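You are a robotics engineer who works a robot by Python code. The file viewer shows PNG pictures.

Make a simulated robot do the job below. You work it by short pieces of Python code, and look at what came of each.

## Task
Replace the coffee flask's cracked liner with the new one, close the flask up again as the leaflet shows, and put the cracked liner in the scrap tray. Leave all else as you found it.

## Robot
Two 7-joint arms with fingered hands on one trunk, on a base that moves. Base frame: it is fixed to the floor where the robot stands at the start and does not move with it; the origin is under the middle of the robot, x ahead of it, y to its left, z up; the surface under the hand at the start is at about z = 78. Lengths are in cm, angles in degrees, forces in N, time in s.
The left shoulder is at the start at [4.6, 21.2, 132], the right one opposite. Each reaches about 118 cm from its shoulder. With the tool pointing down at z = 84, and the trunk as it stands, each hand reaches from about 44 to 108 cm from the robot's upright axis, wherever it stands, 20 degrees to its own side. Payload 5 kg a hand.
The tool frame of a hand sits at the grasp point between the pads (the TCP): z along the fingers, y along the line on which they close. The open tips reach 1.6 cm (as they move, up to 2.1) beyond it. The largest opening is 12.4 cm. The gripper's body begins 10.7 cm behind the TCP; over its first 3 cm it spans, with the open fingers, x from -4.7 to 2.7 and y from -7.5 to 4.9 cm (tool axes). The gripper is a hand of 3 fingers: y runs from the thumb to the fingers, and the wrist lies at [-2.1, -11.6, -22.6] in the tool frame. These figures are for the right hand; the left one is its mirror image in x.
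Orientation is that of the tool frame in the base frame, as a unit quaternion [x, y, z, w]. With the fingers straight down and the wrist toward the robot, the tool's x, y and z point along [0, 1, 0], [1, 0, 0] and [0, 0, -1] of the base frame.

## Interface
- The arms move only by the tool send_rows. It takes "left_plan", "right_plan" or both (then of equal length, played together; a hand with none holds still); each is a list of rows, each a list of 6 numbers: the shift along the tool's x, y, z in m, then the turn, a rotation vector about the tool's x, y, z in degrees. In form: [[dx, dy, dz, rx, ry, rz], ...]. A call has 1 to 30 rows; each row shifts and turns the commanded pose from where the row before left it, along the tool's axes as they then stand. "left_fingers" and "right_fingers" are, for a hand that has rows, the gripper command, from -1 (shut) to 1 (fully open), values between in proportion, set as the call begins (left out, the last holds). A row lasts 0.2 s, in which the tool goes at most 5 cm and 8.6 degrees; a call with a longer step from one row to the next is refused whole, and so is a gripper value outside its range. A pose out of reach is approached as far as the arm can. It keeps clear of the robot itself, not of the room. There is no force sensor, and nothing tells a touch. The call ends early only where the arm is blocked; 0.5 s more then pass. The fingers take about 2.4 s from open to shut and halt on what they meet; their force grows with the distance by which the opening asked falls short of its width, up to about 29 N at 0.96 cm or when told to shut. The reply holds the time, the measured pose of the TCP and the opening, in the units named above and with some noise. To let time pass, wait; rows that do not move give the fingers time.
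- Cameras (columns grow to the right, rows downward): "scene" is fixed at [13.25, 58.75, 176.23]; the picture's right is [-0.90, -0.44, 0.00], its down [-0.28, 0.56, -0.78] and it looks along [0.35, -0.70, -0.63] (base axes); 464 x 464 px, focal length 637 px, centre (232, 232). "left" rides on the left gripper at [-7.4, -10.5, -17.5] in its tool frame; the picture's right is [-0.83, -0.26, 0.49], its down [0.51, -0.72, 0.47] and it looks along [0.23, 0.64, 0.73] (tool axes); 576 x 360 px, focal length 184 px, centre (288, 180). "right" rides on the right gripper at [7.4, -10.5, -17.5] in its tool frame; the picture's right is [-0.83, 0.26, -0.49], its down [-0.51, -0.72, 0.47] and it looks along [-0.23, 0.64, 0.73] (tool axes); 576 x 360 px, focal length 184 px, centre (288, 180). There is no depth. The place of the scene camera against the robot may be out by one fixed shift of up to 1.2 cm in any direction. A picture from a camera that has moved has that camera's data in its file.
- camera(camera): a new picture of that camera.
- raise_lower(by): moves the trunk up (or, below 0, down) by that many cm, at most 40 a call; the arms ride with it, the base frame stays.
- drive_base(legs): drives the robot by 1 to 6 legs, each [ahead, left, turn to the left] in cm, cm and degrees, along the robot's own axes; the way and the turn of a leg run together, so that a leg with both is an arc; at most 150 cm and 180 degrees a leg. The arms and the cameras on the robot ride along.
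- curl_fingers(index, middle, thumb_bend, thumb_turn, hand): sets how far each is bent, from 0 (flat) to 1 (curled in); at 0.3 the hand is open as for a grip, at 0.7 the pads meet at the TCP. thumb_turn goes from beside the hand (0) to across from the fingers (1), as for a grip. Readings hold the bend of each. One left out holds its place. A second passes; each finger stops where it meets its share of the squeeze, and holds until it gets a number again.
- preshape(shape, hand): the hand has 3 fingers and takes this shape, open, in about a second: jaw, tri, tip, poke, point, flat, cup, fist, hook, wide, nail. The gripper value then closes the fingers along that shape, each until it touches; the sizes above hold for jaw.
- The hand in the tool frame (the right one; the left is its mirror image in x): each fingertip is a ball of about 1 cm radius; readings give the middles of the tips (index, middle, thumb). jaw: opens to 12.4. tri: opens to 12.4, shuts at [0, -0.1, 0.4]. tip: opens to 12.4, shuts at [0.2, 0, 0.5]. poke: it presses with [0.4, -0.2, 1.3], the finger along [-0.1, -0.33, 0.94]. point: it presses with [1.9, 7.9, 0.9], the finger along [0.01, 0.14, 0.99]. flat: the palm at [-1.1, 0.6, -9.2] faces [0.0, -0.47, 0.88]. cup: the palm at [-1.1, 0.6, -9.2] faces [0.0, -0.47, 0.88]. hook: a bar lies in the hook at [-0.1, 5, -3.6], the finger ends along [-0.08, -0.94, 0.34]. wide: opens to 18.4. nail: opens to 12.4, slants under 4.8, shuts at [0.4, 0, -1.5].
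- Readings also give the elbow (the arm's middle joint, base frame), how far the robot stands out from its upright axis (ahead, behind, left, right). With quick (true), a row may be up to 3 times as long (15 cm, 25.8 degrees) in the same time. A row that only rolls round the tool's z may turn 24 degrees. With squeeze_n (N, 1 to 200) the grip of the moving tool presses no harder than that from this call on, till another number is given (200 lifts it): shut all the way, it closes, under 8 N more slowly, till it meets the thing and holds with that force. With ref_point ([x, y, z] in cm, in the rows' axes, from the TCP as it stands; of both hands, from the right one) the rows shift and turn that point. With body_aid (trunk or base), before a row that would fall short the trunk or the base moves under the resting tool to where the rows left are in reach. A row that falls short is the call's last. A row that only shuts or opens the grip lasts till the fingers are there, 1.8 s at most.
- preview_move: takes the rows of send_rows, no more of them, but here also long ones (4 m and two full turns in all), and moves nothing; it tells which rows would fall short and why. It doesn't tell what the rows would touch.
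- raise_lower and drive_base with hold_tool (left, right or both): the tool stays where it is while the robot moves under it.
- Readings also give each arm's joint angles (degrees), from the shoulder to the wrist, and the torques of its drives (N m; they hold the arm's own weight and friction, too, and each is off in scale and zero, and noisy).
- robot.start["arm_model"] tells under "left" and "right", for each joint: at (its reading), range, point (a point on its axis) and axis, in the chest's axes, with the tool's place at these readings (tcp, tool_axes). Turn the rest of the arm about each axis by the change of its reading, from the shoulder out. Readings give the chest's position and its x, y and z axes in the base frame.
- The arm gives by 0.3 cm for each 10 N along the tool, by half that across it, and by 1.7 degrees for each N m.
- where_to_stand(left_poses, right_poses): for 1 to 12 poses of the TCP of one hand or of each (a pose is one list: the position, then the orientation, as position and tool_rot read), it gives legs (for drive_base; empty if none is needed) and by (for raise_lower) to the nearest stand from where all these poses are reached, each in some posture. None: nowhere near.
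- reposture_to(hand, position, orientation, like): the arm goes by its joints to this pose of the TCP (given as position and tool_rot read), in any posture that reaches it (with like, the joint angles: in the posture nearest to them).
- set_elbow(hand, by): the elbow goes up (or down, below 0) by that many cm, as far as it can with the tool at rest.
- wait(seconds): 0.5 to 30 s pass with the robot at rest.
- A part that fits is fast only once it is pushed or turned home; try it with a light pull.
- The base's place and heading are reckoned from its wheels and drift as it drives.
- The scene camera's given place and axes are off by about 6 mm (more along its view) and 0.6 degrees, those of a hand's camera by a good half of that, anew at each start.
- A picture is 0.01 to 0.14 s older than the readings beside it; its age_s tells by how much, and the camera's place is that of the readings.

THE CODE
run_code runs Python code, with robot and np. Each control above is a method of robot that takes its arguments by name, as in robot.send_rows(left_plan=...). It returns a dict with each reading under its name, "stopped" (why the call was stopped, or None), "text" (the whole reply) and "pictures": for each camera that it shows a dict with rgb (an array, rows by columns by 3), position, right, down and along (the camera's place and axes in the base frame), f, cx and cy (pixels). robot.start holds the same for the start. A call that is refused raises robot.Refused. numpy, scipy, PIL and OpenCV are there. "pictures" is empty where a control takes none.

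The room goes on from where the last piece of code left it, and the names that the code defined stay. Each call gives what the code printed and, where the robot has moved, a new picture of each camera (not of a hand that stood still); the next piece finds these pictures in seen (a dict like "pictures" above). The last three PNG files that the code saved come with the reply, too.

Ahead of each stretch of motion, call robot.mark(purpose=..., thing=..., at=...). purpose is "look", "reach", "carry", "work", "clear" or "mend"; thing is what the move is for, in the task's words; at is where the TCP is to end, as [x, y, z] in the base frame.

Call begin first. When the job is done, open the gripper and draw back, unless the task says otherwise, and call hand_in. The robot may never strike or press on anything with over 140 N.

Request:
begin()

```text
The code runs in /workdir/runs/start0.
time: 0.0
left_position: [64.17, -1.04, 101.35]
left_tool_rot: [0.707, 0.707, 0.001, 0.0]
left_width: 12.36
left_shape: jaw
left_bend: [0.3, 0.3, 0.3, 0.97]
left_fingertips: [[-0.9, 7.07, 0.42], [1.54, 7.12, 0.53], [0.09, -7.22, 0.28]]
left_joint angles: [66.7, 24.1, -53.4, 119.5, 24.0, -105.1, 60.3]
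left_joint torques: [47.42, 1.1, 8.44, 1.72, -0.77, 0.42, -0.35]
left_elbow: [39.75, 38.04, 103.87]
right_position: [50.78, -57.2, 104.41]
right_tool_rot: [0.707, 0.707, 0.0, 0.0]
right_width: 12.34
right_shape: jaw
right_bend: [0.3, 0.3, 0.3, 0.97]
right_fingertips: [[0.97, 7.13, 0.32], [-1.6, 7.23, 0.5], [-0.06, -7.19, 0.16]]
right_joint angles: [12.9, 45.5, 36.3, 120.8, 55.7, -93.5, 0.5]
right_joint torques: [14.89, 33.35, 13.4, 10.66, 0.07, 1.19, 0.22]
right_elbow: [4.31, -57.02, 99.95]
trunk travel left (down, up): [-50.6, 5.8]
robot x, y, heading: [0.19, 0.04, 0.1]
stands out: [73.8, 26.0, 47.0, 67.1]
chest position: [2.72, -0.01, 132.51]
chest axes: [[0.9476, 0.0, -0.3195], [0.0, 1.0, 0.0], [0.3195, 0.0, 0.9476]]
at 0 s; pictures: scene, right, left
```

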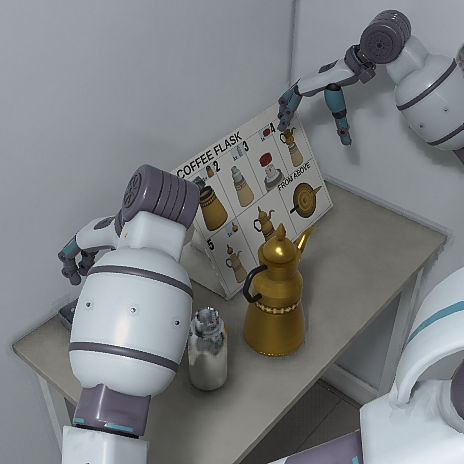

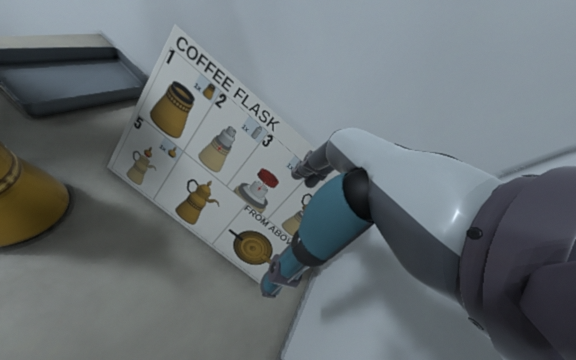

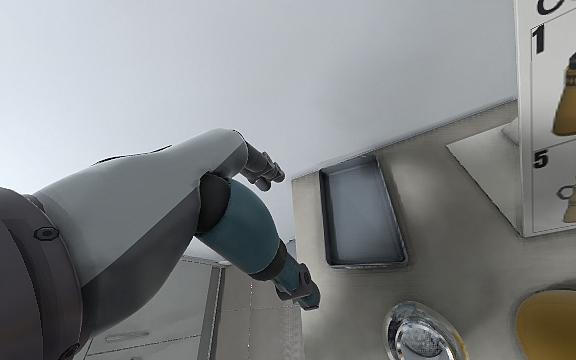

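```python
from PIL import Image
import json
print(robot.start.keys())
print(robot.start['arm_model'])
P=robot.start['pictures']
for k,v in P.items():
    print(k,{a:b for a,b in v.items() if a!='rgb'})
def crop(p,box,s,name):
    im=Image.fromarray(np.asarray(p['rgb']).astype(np.uint8)).crop(box)
    im=im.resize((int(im.width*s),int(im.height*s)),Image.LANCZOS); im.save(name)
crop(P['scene'],(160,90,350,310),5,'a.png')
crop(P['right'],(90,10,340,310),4,'b.png')
crop(P['scene'],(160,210,340,410),5,'c.png')
```

```text
dict_keys(['stopped', 'text', 'time', 'left_position', 'left_tool_rot', 'left_width', 'left_shape', 'left_bend', 'left_fingertips', 'left_joint angles', 'left_joint torques', 'left_elbow', 'right_position', 'right_tool_rot', 'right_width', 'right_shape', 'right_bend', 'right_fingertips', 'right_joint angles', 'right_joint torques', 'right_elbow', 'trunk travel left (down, up)', 'robot x, y, heading', 'stands out', 'chest position', 'chest axes', 'pictures', 'arm_model'])
{'left': {'at': [66.68, 24.13, -53.4, 119.48, 24.02, -105.06, 60.33], 'range': [[-66.0, 170.0], [-23.0, 147.0], [-147.0, 147.0], [2.0, 144.0], [-164.0, 164.0], [-115.0, 115.0], [-172.0, 172.0]], 'point': [[2.0, 12.79, 0.0], [2.0, 21.17, 0.0], [14.03, 27.04, -5.18], [44.02, 38.1, -15.78], [48.38, 26.22, -8.52], [50.04, 1.03, 7.73], [54.58, 1.03, 4.63]], 'axis': [[0.0, -1.0, 0.0], [0.3958, 0.0, 0.9183], [-0.8381, -0.4088, 0.3612], [-0.0939, -0.5441, -0.8337], [-0.0554, 0.839, -0.5413], [-0.4905, -0.4951, -0.7171], [-0.8254, 0.0, 0.5645]], 'slides': [False, False, False, False, False, False, False], 'tcp': [68.21, -1.11, -9.94], 'tool_axes': [[0.0, 1.0, 0.0], [0.9476, 0.0, 0.3194], [0.3194, 0.0, -0.9476]]}, 'right': {'at': [12.94, 45.53, 36.33, 120.76, 55.68, -93.5, 0.5], 'range': [[-66.0, 170.0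], [-23.0, 147.0], [-147.0, 147.0], [2.0, 144.0], [-164.0, 164.0], [-115.0, 115.0], [-172.0, 172.0]], 'point': [[2.0, -12.8, 0.0], [2.0, -21.17, 0.0], [4.25, -31.42, -9.8], [11.98, -56.8, -30.54], [20.99, -59.65, -19.43], [36.4, -59.4, 6.34], [40.93, -59.39, 3.24]], 'axis': [[0.0, -1.0, 0.0], [-0.9746, 0.0, -0.2239], [0.1568, -0.7136, -0.6828], [-0.7061, -0.5644, 0.4277], [0.5132, 0.0084, 0.8582], [0.005, -1.0, 0.0068], [0.8253, 0.0002, -0.5647]], 'slides': [False, False, False, False, False, False, False], 'tcp': [54.57, -57.25, -11.33], 'tool_axes': [[-0.0001, 1.0, 0.0003], [0.9477, 0.0, 0.3193], [0.3193, 0.0003, -0.9477]]}}
scene {'position': array([ 13.25,  58.75, 176.23]), 'right': array([-0.8959, -0.4442,  0.    ]), 'down': array([-0.2795,  0.5639, -0.7771]), 'along': array([ 0.3452, -0.6963, -0.6294]), 'f': 637.4, 'cx': 232.0, 'cy': 232.0, 'age_s': 0.071}
right {'position': array([ 40.31, -49.77, 121.96]), 'right': array([ 0.2621, -0.8299,  0.4926]), 'down': array([-0.7223, -0.5071, -0.4702]), 'along': array([ 0.64  , -0.2326, -0.7323]), 'f': 183.7, 'cx': 288.0, 'cy': 180.0, 'age_s': 0.041}
left {'position': array([ 53.66,  -8.51, 119.05]), 'right': array([-0.2613, -0.8304, -0.4921]), 'down': array([-0.7216,  0.5067, -0.4719]), 'along': array([ 0.6411,  0.2318, -0.7316]), 'f': 183.7, 'cx': 288.0, 'cy': 180.0, 'age_s': 0.039}
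at 0 s; pictures: a.png, b.png, c.png
```

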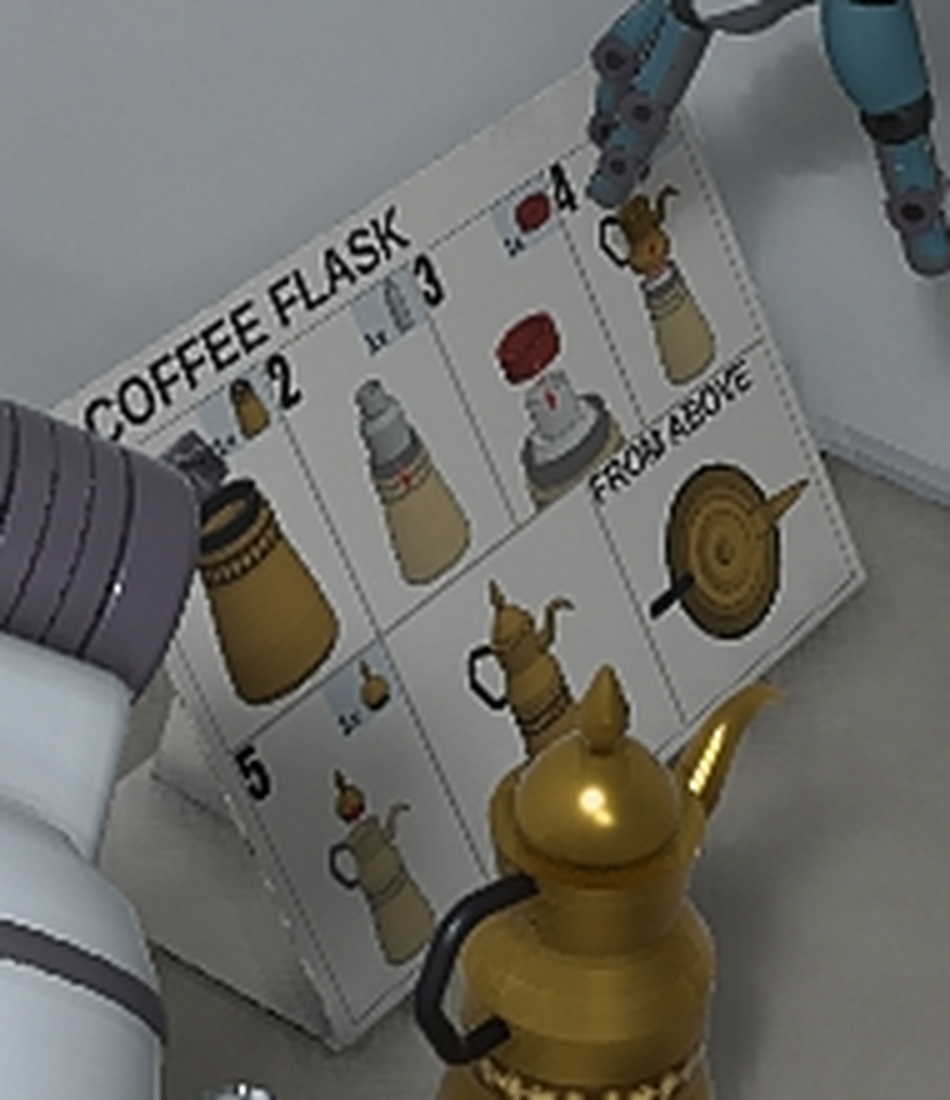

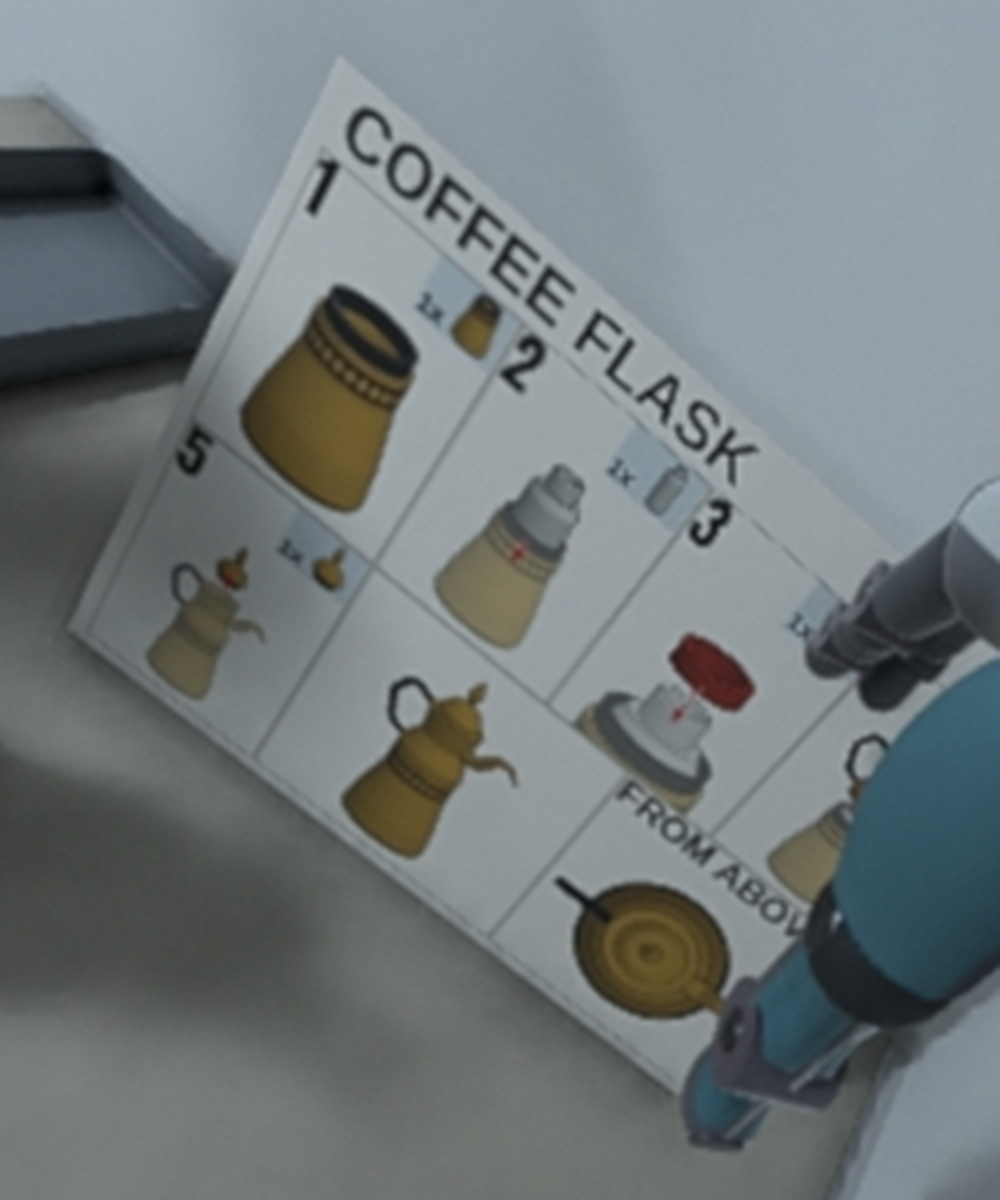

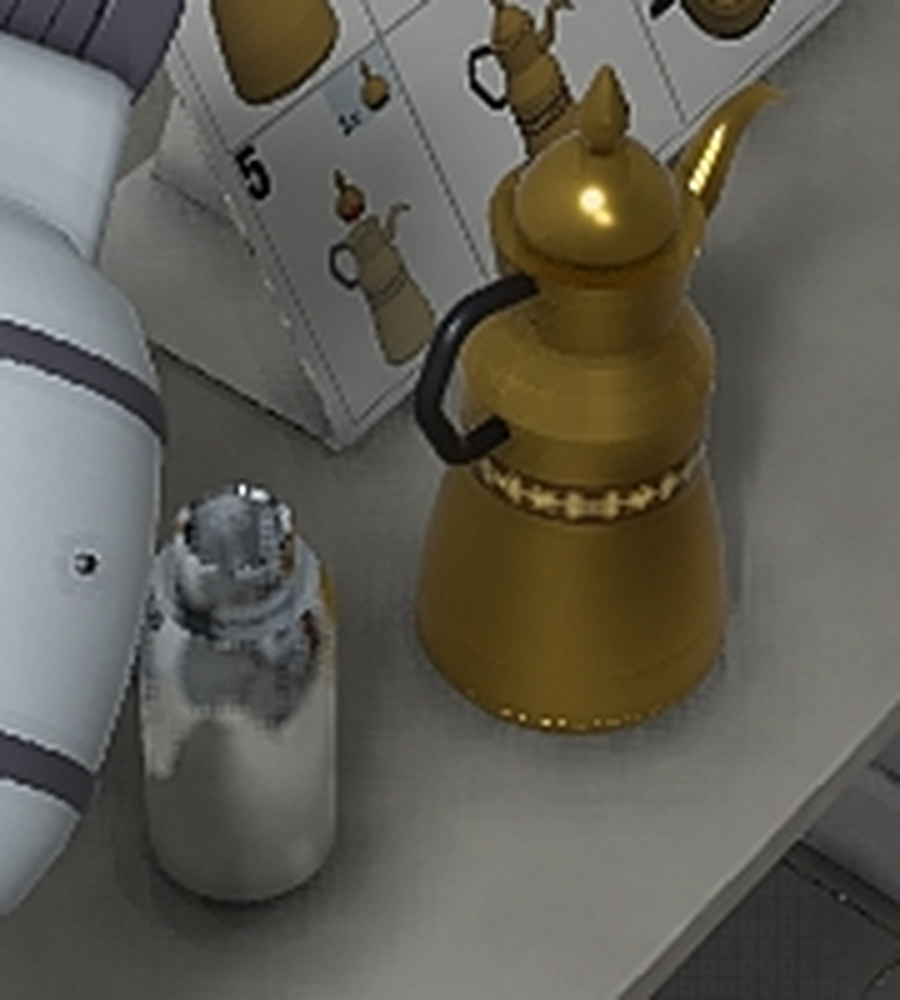

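```python
import cv2
def avg(cam,n=8):
    ims=[];p=None
    for i in range(n):
        r=robot.camera(camera=cam); p=r['pictures'][cam]; ims.append(np.asarray(p['rgb']).astype(float))
    q=dict(p); q['rgb']=np.mean(ims,0); return q
S0=avg('scene');R0=avg('right');L0=avg('left')
def ray(p,u,v):
    d=p['along']+p['right']*(u-p['cx'])/p['f']+p['down']*(v-p['cy'])/p['f']; return d/np.linalg.norm(d)
def onz(p,u,v,z):
    d=ray(p,u,v); return p['position']+d*(z-p['position'][2])/d[2]
def proj(p,X):
    d=np.asarray(X,float)-p['position']; w=d@p['along']
    return np.stack([p['cx']+p['f']*(d@p['right'])/w,p['cy']+p['f']*(d@p['down'])/w],-1)
def tri(obs):
    A=np.zeros((3,3));b=np.zeros(3)
    for p,u,v in obs:
        d=ray(p,u,v);M=np.eye(3)-np.outer(d,d);A+=M;b+=M@p['position']
    X=np.linalg.solve(A,b); return X,[np.round(proj(p,X)-[u,v],1) for p,u,v in obs]
def rect(p,src,W,H,name):
    M=cv2.getPerspectiveTransform(np.float32(src),np.float32([[0,0],[W,0],[W,H],[0,H]]))
    o=cv2.warpPerspective(p['rgb'].astype(np.float32),M,(W,H),flags=cv2.INTER_CUBIC)
    Image.fromarray(np.clip(o*1.4,0,255).astype(np.uint8)).save(name)
rect(S0,[[160+10/5-4,90+440/5],[160+660/5,90+25/5],[160+868/5,90+578/5],[160+340/5,90+1052/5]],1500,1000,'a.png')
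rect(R0,[[90+338/4,10+56/4],[345,165],[90+810/4,10+1195/4],[90+68/4,10+628/4]],1500,1000,'b.png')
crop(L0,(280,120,576,360),4,'c.png')
```

```text
at 0 s; pictures: a.png, b.png, c.png
```

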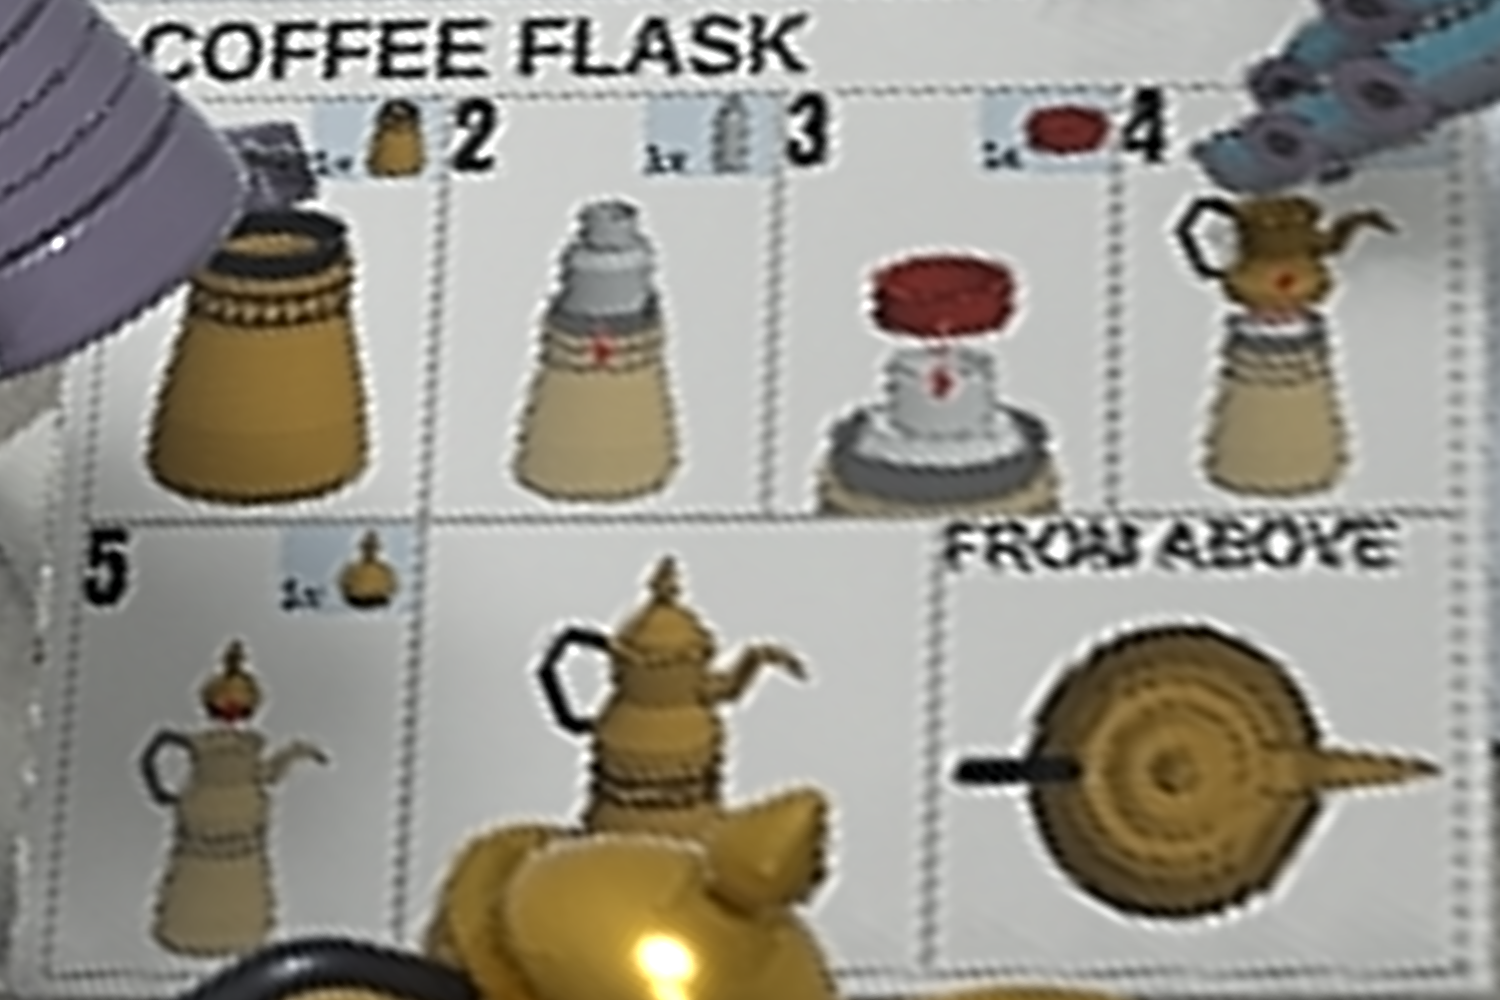

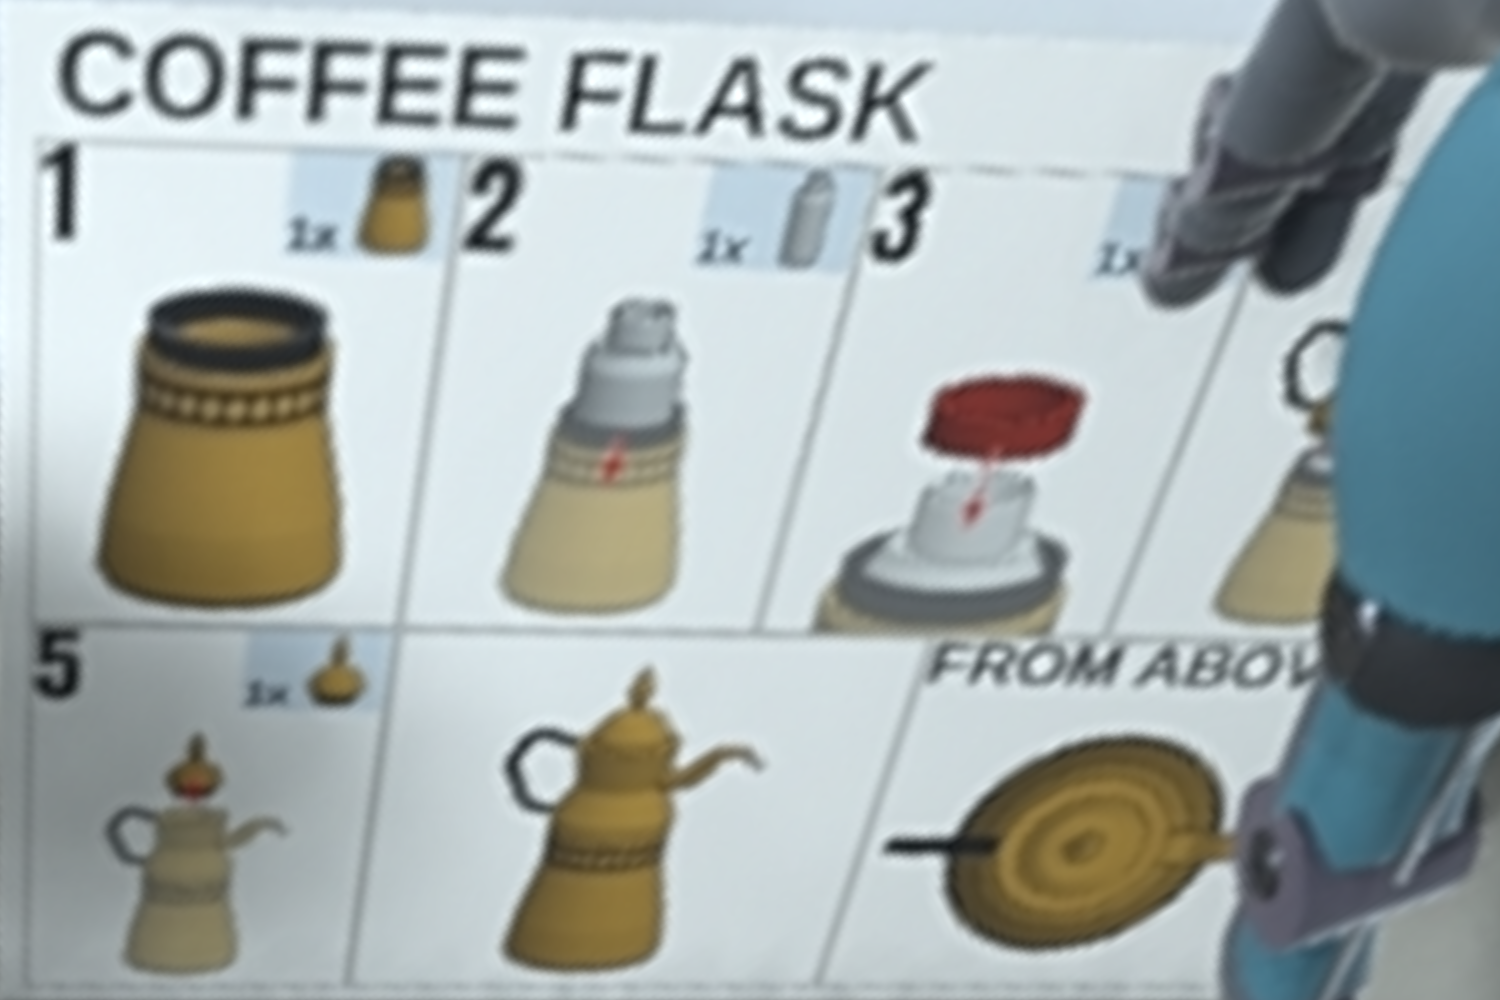

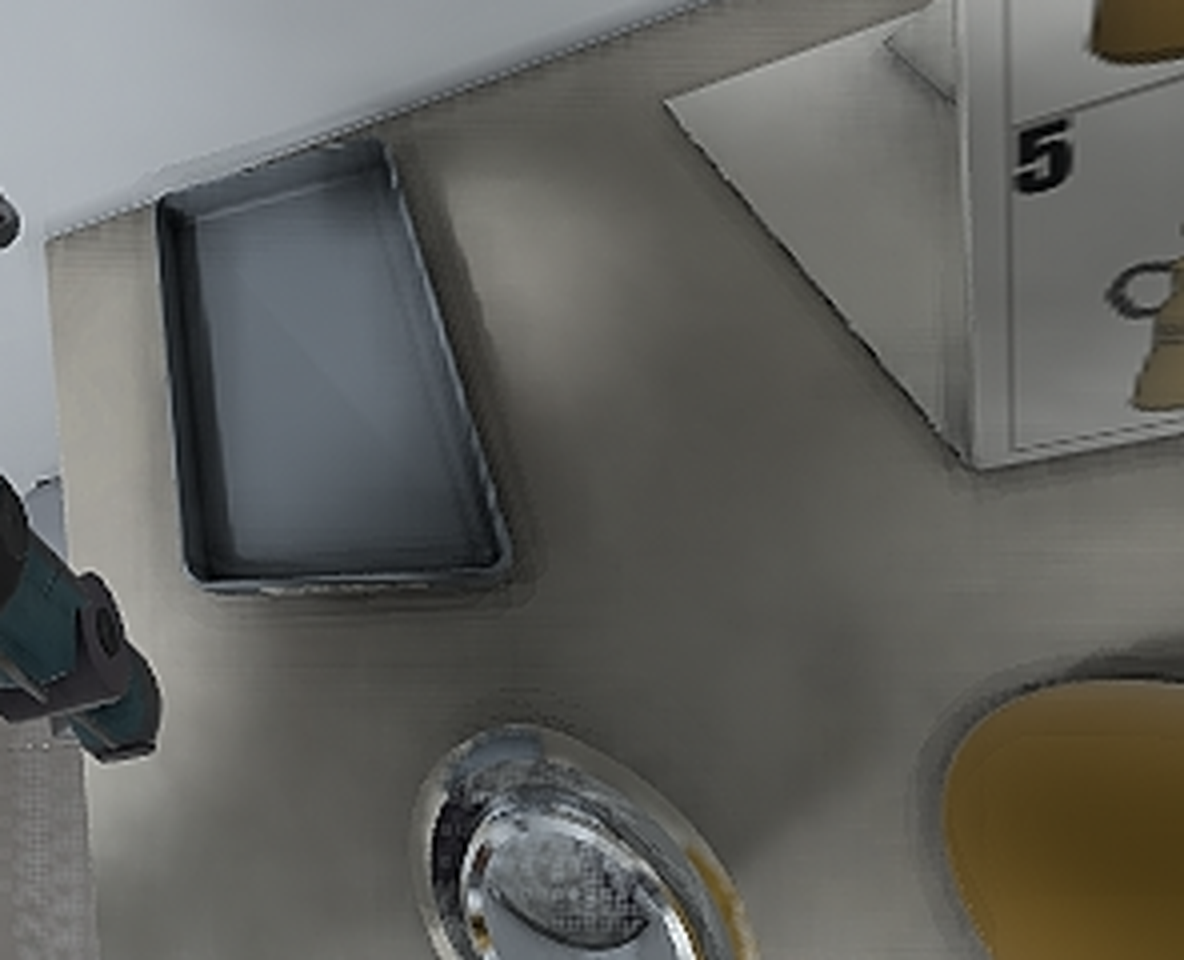

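```python
np.set_printoptions(precision=2,suppress=True,linewidth=150)
for n,uv in dict(tblFL=(12,347),tblNR=(447,236),tblFR=(326,180),near=(268,425),leafL=(228,300.4),leafR=(333.6,205.6),leafback=(189,278)).items():
    print(n,onz(S0,*uv,78))
for n,uv in dict(tblFL=(291.5,180),leafL=(523,237),leafback=(446,145),tblfar=(455,121),tblleft=(303,355)).items():
    print('L',n,onz(L0,*uv,78))
for n,uv in dict(t1=(319,169),t2=(376,154),t3=(409,265),t4=(327,267)).items():
    print('L',n,onz(L0,*uv,81))
for n,uv in dict(leafL=(107,167),leafR=(285,303),tblFL=(101,32)).items():
    print('R',n,onz(R0,*uv,78))
print(tri([(S0,228,300.4),(L0,523,237),(R0,107,167)]))
def grid(p,box,s,name,step=10,gain=1.3,pts=None):
    from PIL import ImageDraw
    im=Image.fromarray(np.clip(np.asarray(p['rgb'])*gain,0,255).astype(np.uint8)).crop(box)
    im=im.resize((int(im.width*s),int(im.height*s)),Image.BICUBIC); d=ImageDraw.Draw(im)
    for x in range((box[0]//step+1)*step,box[2],step):
        d.line([((x-box[0])*s,0),((x-box[0])*s,8)],fill='cyan'); d.text(((x-box[0])*s+2,8),str(x),fill='cyan')
    for y in range((box[1]//step+1)*step,box[3],step):
        d.line([(0,(y-box[1])*s),(8,(y-box[1])*s)],fill='cyan'); d.text((10,(y-box[1])*s-4),str(y),fill='cyan')
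    if pts is not None:
        for col,pp in pts:
            for u,v in np.reshape(pp,(-1,2)):
                x=(u-box[0])*s;y=(v-box[1])*s; d.ellipse([x-1,y-1,x+1,y+1],fill=col)
    im.save(name)
grid(S0,(230,215,330,365),8,'a.png')
grid(S0,(175,295,245,400),10,'b.png')
grid(R0,(0,20,160,260),5,'c.png')
```

```text
tblFL [90.34  2.43 78.  ]
tblNR [ 19.64 -71.74  78.  ]
tblFR [ 54.19 -81.45  78.  ]
near [37.1 -3.8 78. ]
leafL [ 57.46 -28.48  78.  ]
leafR [ 48.44 -71.27  78.  ]
leafback [ 68.49 -30.9   78.  ]
L tblFL [88.9   3.46 78.  ]
L leafL [ 55.92 -26.84  78.  ]
L leafback [ 75.01 -30.83  78.  ]
L tblfar [ 79.04 -35.91  78.  ]
L tblleft [51.39 13.23 78.  ]
L t1 [84.64 -5.54 81.  ]
L t2 [ 79.77 -18.55  81.  ]
L t3 [ 57.69 -10.92  81.  ]
L t4 [62.42  2.1  81.  ]
R leafL [ 56.38 -26.72  78.  ]
R leafR [ 46.65 -73.04  78.  ]
R tblFL [89.42  2.72 78.  ]
(array([ 56.23, -26.93,  79.09]), [array([1.9, 2.9]), array([ 1.6, -4.1]), array([-0.8, -1.8])])
at 0 s; pictures: a.png, b.png, c.png
```

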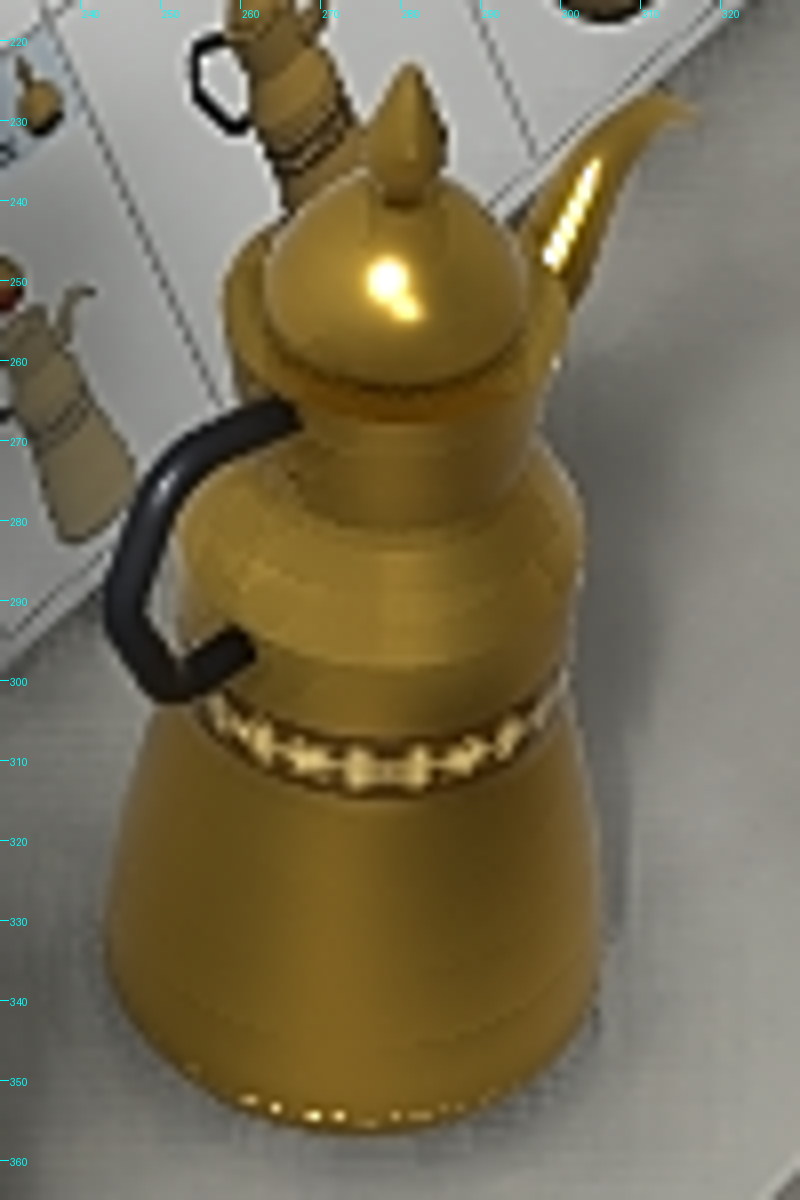

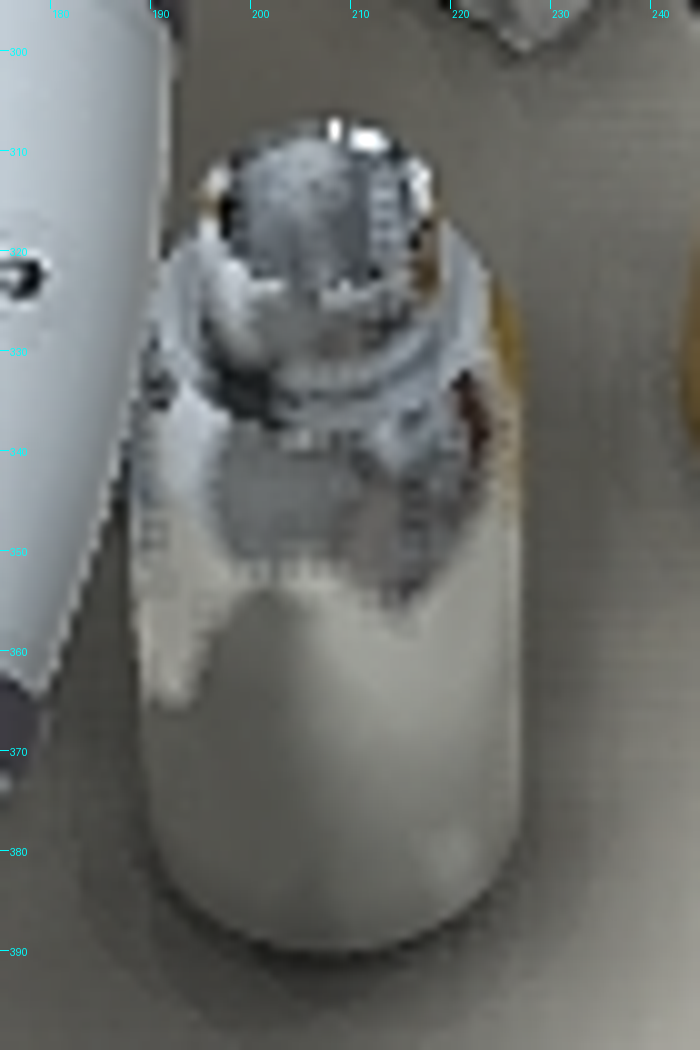

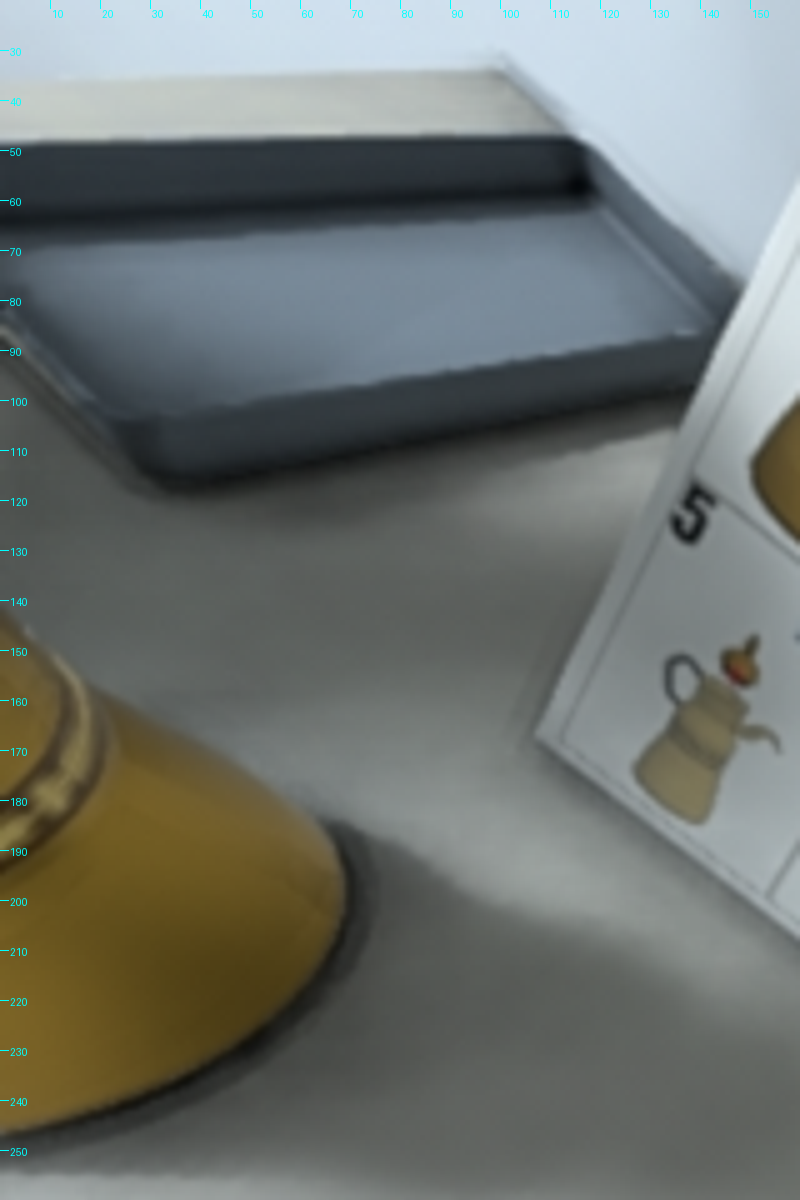

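```python
from scipy.optimize import least_squares
def circ(c,r,z,n=90):
    a=np.linspace(0,2*np.pi,n,endpoint=False); return np.stack([c[0]+r*np.cos(a),c[1]+r*np.sin(a),np.full(n,z)],1)
def fitc(pts):
    pts=np.array(pts)[:,:2]
    s=least_squares(lambda x:np.linalg.norm(pts-x[:2],axis=1)-x[2],[*pts.mean(0),5]); return s.x,s.fun
for z in (78,78.5,79):
    print(z)
    print('S',fitc([onz(S0,u,v,z) for u,v in [(245,341),(250,347.5),(260,354),(275,356.7),(290,353.8),(300,346.5),(304.5,339)]]))
    print('R',fitc([onz(R0,u,v,z) for u,v in [(0,246.5),(20,241),(40,232),(55,221),(65,209),(69,197),(66,188)]]))
    print('L',fitc([onz(L0,280+u/4,120+v/4,z) for u,v in [(1184,683),(1100,679),(1020,695),(965,740),(944,820),(960,900),(990,955)]]))
    print('liner S',fitc([onz(S0,u,v,z) for u,v in [(190.5,380),(194,385.3),(200,389),(208,390.3),(216,388.6),(223,384),(226.5,378)]]))
```

```text
78
S (array([ 44.94, -24.4 ,   6.37]), array([-0.02, -0.01,  0.05, -0.  , -0.01, -0.05,  0.05]))
R (array([ 44.22, -21.98,   6.59]), array([ 0.  ,  0.01,  0.01, -0.03, -0.01,  0.06, -0.03]))
L (array([ 43.28, -22.91,   6.54]), array([-0.01,  0.  ,  0.04, -0.02, -0.04,  0.04, -0.01]))
liner S (array([51.86, -8.87,  3.56]), array([-0.01,  0.01,  0.02,  0.01, -0.02, -0.01,  0.02]))
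78.5
S (array([ 44.78, -23.98,   6.33]), array([-0.02, -0.01,  0.05, -0.  , -0.01, -0.05,  0.05]))
R (array([ 44.17, -22.29,   6.52]), array([ 0.  ,  0.01,  0.01, -0.03, -0.01,  0.06, -0.03]))
L (array([ 43.41, -22.73,   6.46]), array([-0.01,  0.  ,  0.04, -0.02, -0.04,  0.03, -0.01]))
liner S (array([51.66, -8.52,  3.54]), array([-0.01,  0.01,  0.02,  0.01, -0.02, -0.01,  0.02]))
79
S (array([ 44.62, -23.56,   6.3 ]), array([-0.02, -0.01,  0.05, -0.  , -0.01, -0.05,  0.04]))
R (array([ 44.13, -22.61,   6.44]), array([ 0.  ,  0.01,  0.01, -0.03, -0.01,  0.06, -0.03]))
L (array([ 43.53, -22.56,   6.38]), array([-0.01,  0.  ,  0.04, -0.01, -0.04,  0.03, -0.01]))
liner S (array([51.46, -8.18,  3.53]), array([-0.01,  0.01,  0.02,  0.01, -0.02, -0.01,  0.02]))
at 0 s; pictures: none, as the robot has not moved
```

```python
def axis_pt(p,u,v,c):
    d=ray(p,u,v); o=p['position']; t=((np.array(c)-o[:2])@d[:2])/(d[:2]@d[:2]); X=o+t*d
    return X[2],np.linalg.norm(X[:2]-c)
def front(p,u,v,c,r):
    d=ray(p,u,v); o=p['position']; a=d[:2]@d[:2]; w=o[:2]-c; b=2*w@d[:2]; cc=w@w-r*r
    t=(-b-np.sqrt(b*b-4*a*cc))/(2*a); return (o+t*d)[2]
cS=np.array([44.85,-24.15])
for n,uv in dict(tip=(281.2,222.8),knobL=(276,233),knobR=(285.8,233),neckL=(278,240),domeL=(263,251),domeR=(296,251),rimL=(258,253),rimR=(301,254),nL=(266.5,272),nR=(296,271),shL=(252.3,281),shR=(303,282),bandL=(254,298),bandR=(301,298),bL=(243,331),bR=(305.5,333)).items():
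    print(n,np.round(axis_pt(S0,*uv,cS),2))
for n,(u,v,r) in dict(domeF=(279,263,2.8),rimF=(279,267.8,3.7),neckF=(278,281,2.9),sh1=(277.5,291,4.1),sh2=(277,298,4.6),band1=(277,308.5,4.5),band2=(277,314.5,4.65),low=(275.5,346,6.2)).items():
    print(n,front(S0,u,v,cS,r))
cL=np.array([51.75,-8.7])
for n,uv in dict(topL=(195,316),topR=(218.7,316),shL=(188,340),shR=(227.4,340)).items():
    print(n,np.round(axis_pt(S0,*uv,cL),2))
print(front(S0,207,324.5,cL,2.0),front(S0,207,335,cL,2.0))
# handle and spout in their vertical plane
def onplane(p,u,v,c,ang):
    n=np.array([-np.sin(ang),np.cos(ang),0]); d=ray(p,u,v); o=p['position']; t=((np.r_[c,0]-o)@n)/(d@n); X=o+t*d
    return np.round([(X[:2]-c)@[np.cos(ang),np.sin(ang)],X[2]],2)
for a in (55,60,65,70,75):
    print(a,[onplane(S0,u,v,cS,np.radians(a)) for u,v in [(267,266.5),(256,270),(249,277),(245,291),(251,301),(261,295),(317,229.5),(310,228),(298,251)]])
for r,z in [(3.6,104),(4.6,95)]: pass
pts=[('red',proj(S0,circ(cS,r,z))) for r,z in [(6.35,78.3),(4.6,91.3),(4.6,94.5),(2.9,97.5),(3.7,102),(2.8,103)]]
grid(S0,(230,215,330,365),8,'a.png',pts=pts)
```

```text
tip [106.81   0.16]
knobL [104.44   0.65]
knobR [104.58   1.09]
neckL [102.84   0.23]
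domeL [100.09   2.84]
domeR [100.6    3.15]
rimL [99.59  3.74]
rimR [100.03   4.1 ]
nL [94.91  2.03]
nR [95.73  3.46]
shL [92.53  4.65]
shR [93.17  4.95]
bandL [87.98  4.23]
bandR [88.91  4.86]
bL [78.56  6.27]
bR [79.33  6.43]
domeF 99.81093756311054
rimF 99.4641372723064
neckF 95.46725668029555
sh1 94.07806768015848
sh2 92.76760840785539
band1 89.90824887475056
band2 88.4500087380024
low 81.2993018161433
topL [94.67  1.94]
topR [94.43  2.2 ]
shL [88.63  3.43]
shR [88.18  3.7 ]
94.48132166549094 91.80157595700747
55 [array([ 2.36, 97.46]), array([ 4.71, 97.61]), array([ 6.16, 96.52]), array([ 6.95, 93.33]), array([ 5.6 , 90.06]), array([ 3.41, 90.62]), array([ -8.29, 102.09]), array([ -6.63, 103.08]), array([-4.37, 98.45])]
60 [array([ 2.51, 97.69]), array([ 4.99, 98.08]), array([ 6.52, 97.13]), array([ 7.35, 94.05]), array([ 5.93, 90.67]), array([ 3.63, 90.99]), array([ -8.94, 101.31]), array([ -7.14, 102.46]), array([-4.68, 98.01])]
65 [array([ 2.7 , 97.96]), array([ 5.36, 98.61]), array([ 6.98, 97.83]), array([ 7.87, 94.87]), array([ 6.36, 91.36]), array([ 3.9 , 91.41]), array([ -9.78, 100.38]), array([ -7.79, 101.74]), array([-5.09, 97.51])]
70 [array([ 2.95, 98.27]), array([ 5.83, 99.23]), array([ 7.58, 98.65]), array([ 8.53, 95.82]), array([ 6.91, 92.16]), array([ 4.25, 91.9 ]), array([-10.89,  99.25]), array([ -8.65, 100.86]), array([-5.63, 96.9 ])]
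75 [array([ 3.28, 98.66]), array([ 6.45, 99.97]), array([ 8.36, 99.62]), array([ 9.39, 96.95]), array([ 7.62, 93.12]), array([ 4.72, 92.5 ]), array([-12.38,  97.82]), array([-9.8 , 99.75]), array([-6.35, 96.15])]
at 0 s; pictures: a.png
```

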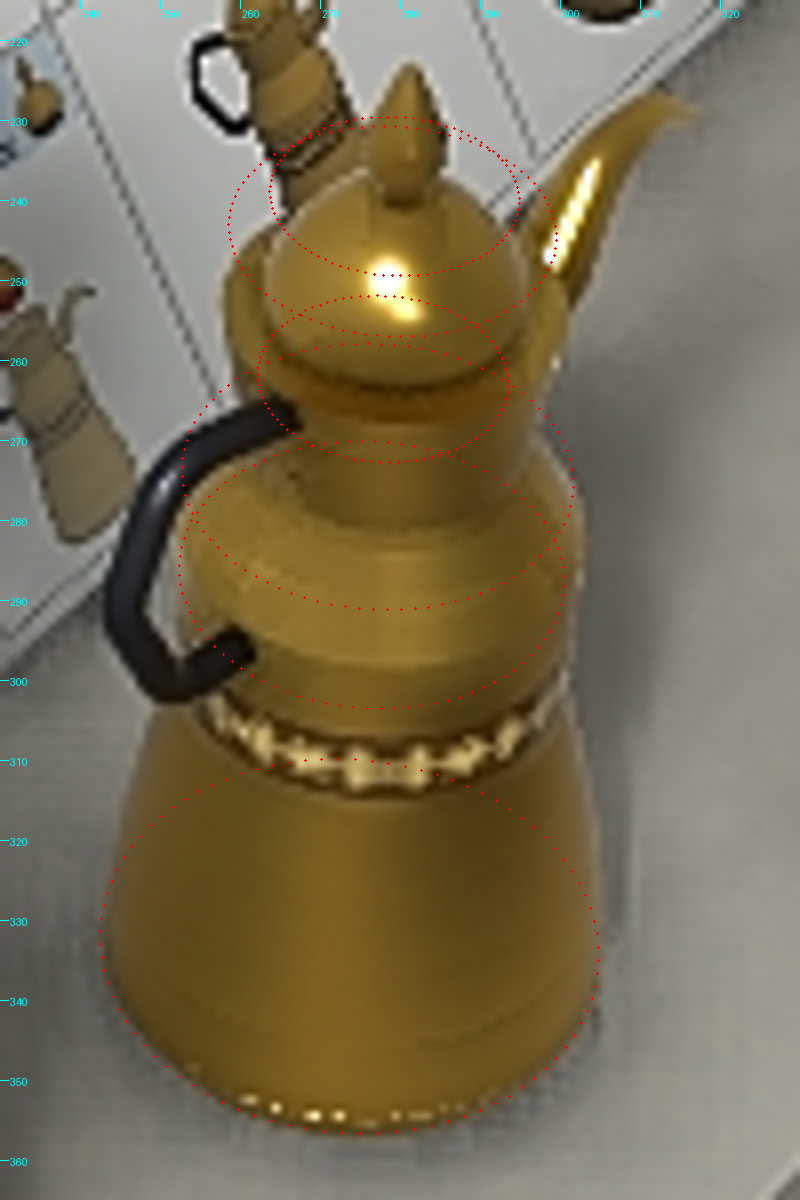

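```python
grid(S0,(270,150,464,464),4,'a.png',step=20,gain=1.6)
grid(R0,(200,80,576,360),3,'b.png',step=20,gain=1.3)
grid(L0,(60,200,340,360),4,'c.png',step=20,gain=1.3)
print(tri([(R0,174.5,24),(S0,157,179)]))
print('baseboard',onz(S0,322,378,0),onz(S0,362,403,0))
for n,uv in dict(a=(310,290),b=(281,358)).items(): print(onz(R0,*uv,78))
from scipy.spatial.transform import Rotation as Rot
AM=robot.start['arm_model']
def fk(hand,q,chest=None,axes=None):
    m=AM[hand]; T=np.eye(4); pts=[]
    for i in range(7):
        a=np.array(m['axis'][i]);a=a/np.linalg.norm(a);p=np.array(m['point'][i])
        pts.append((T@np.r_[p,1])[:3])
        R=Rot.from_rotvec(a*np.radians(q[i]-m['at'][i])).as_matrix(); Ti=np.eye(4);Ti[:3,:3]=R;Ti[:3,3]=p-R@p
        T=T@Ti
    tcp=(T@np.r_[m['tcp'],1])[:3]; Rt=T[:3,:3]@np.array(m['tool_axes']).T
    C=np.array(axes).T; c=np.array(chest)
    return c+C@tcp,C@Rt,np.array([c+C@p for p in pts])
st=robot.start
for h in('left','right'):
    print(fk(h,st[h+'_joint angles'],st['chest position'],st['chest axes']))
```

```text
(array([ 73.04, -28.95, 103.76]), [array([ 3.3, -4. ]), array([1.9, 3.7])])
baseboard [ 47.01 -78.73   0.  ] [ 31.65 -74.94   0.  ]
[ 51.31 -79.03  78.  ]
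[ 37.76 -74.99  78.  ]
(array([ 64.17,  -1.14, 101.33]), array([[ 0.,  1.,  0.],
       [ 1., -0.,  0.],
       [ 0.,  0., -1.]]), array([[  4.62,  12.78, 131.87],
       [  4.62,  21.16, 131.87],
       [ 14.37,  27.02, 123.12],
       [ 39.41,  38.07, 103.5 ],
       [ 45.85,  26.18, 108.99],
       [ 52.59,   1.  , 123.88],
       [ 55.9 ,   1.  , 119.49]]))
(array([ 50.79, -57.2 , 104.29]), array([[-0.,  1., -0.],
       [ 1.,  0.,  0.],
       [ 0., -0., -1.]]), array([[  4.62, -12.81, 131.87],
       [  4.62, -21.18, 131.87],
       [  3.61, -31.42, 121.86],
       [  4.29, -56.79,  99.72],
       [ 16.39, -59.63, 107.36],
       [ 39.24, -59.37, 126.84],
       [ 42.53, -59.36, 122.46]]))
at 0 s; pictures: a.png, b.png, c.png
```

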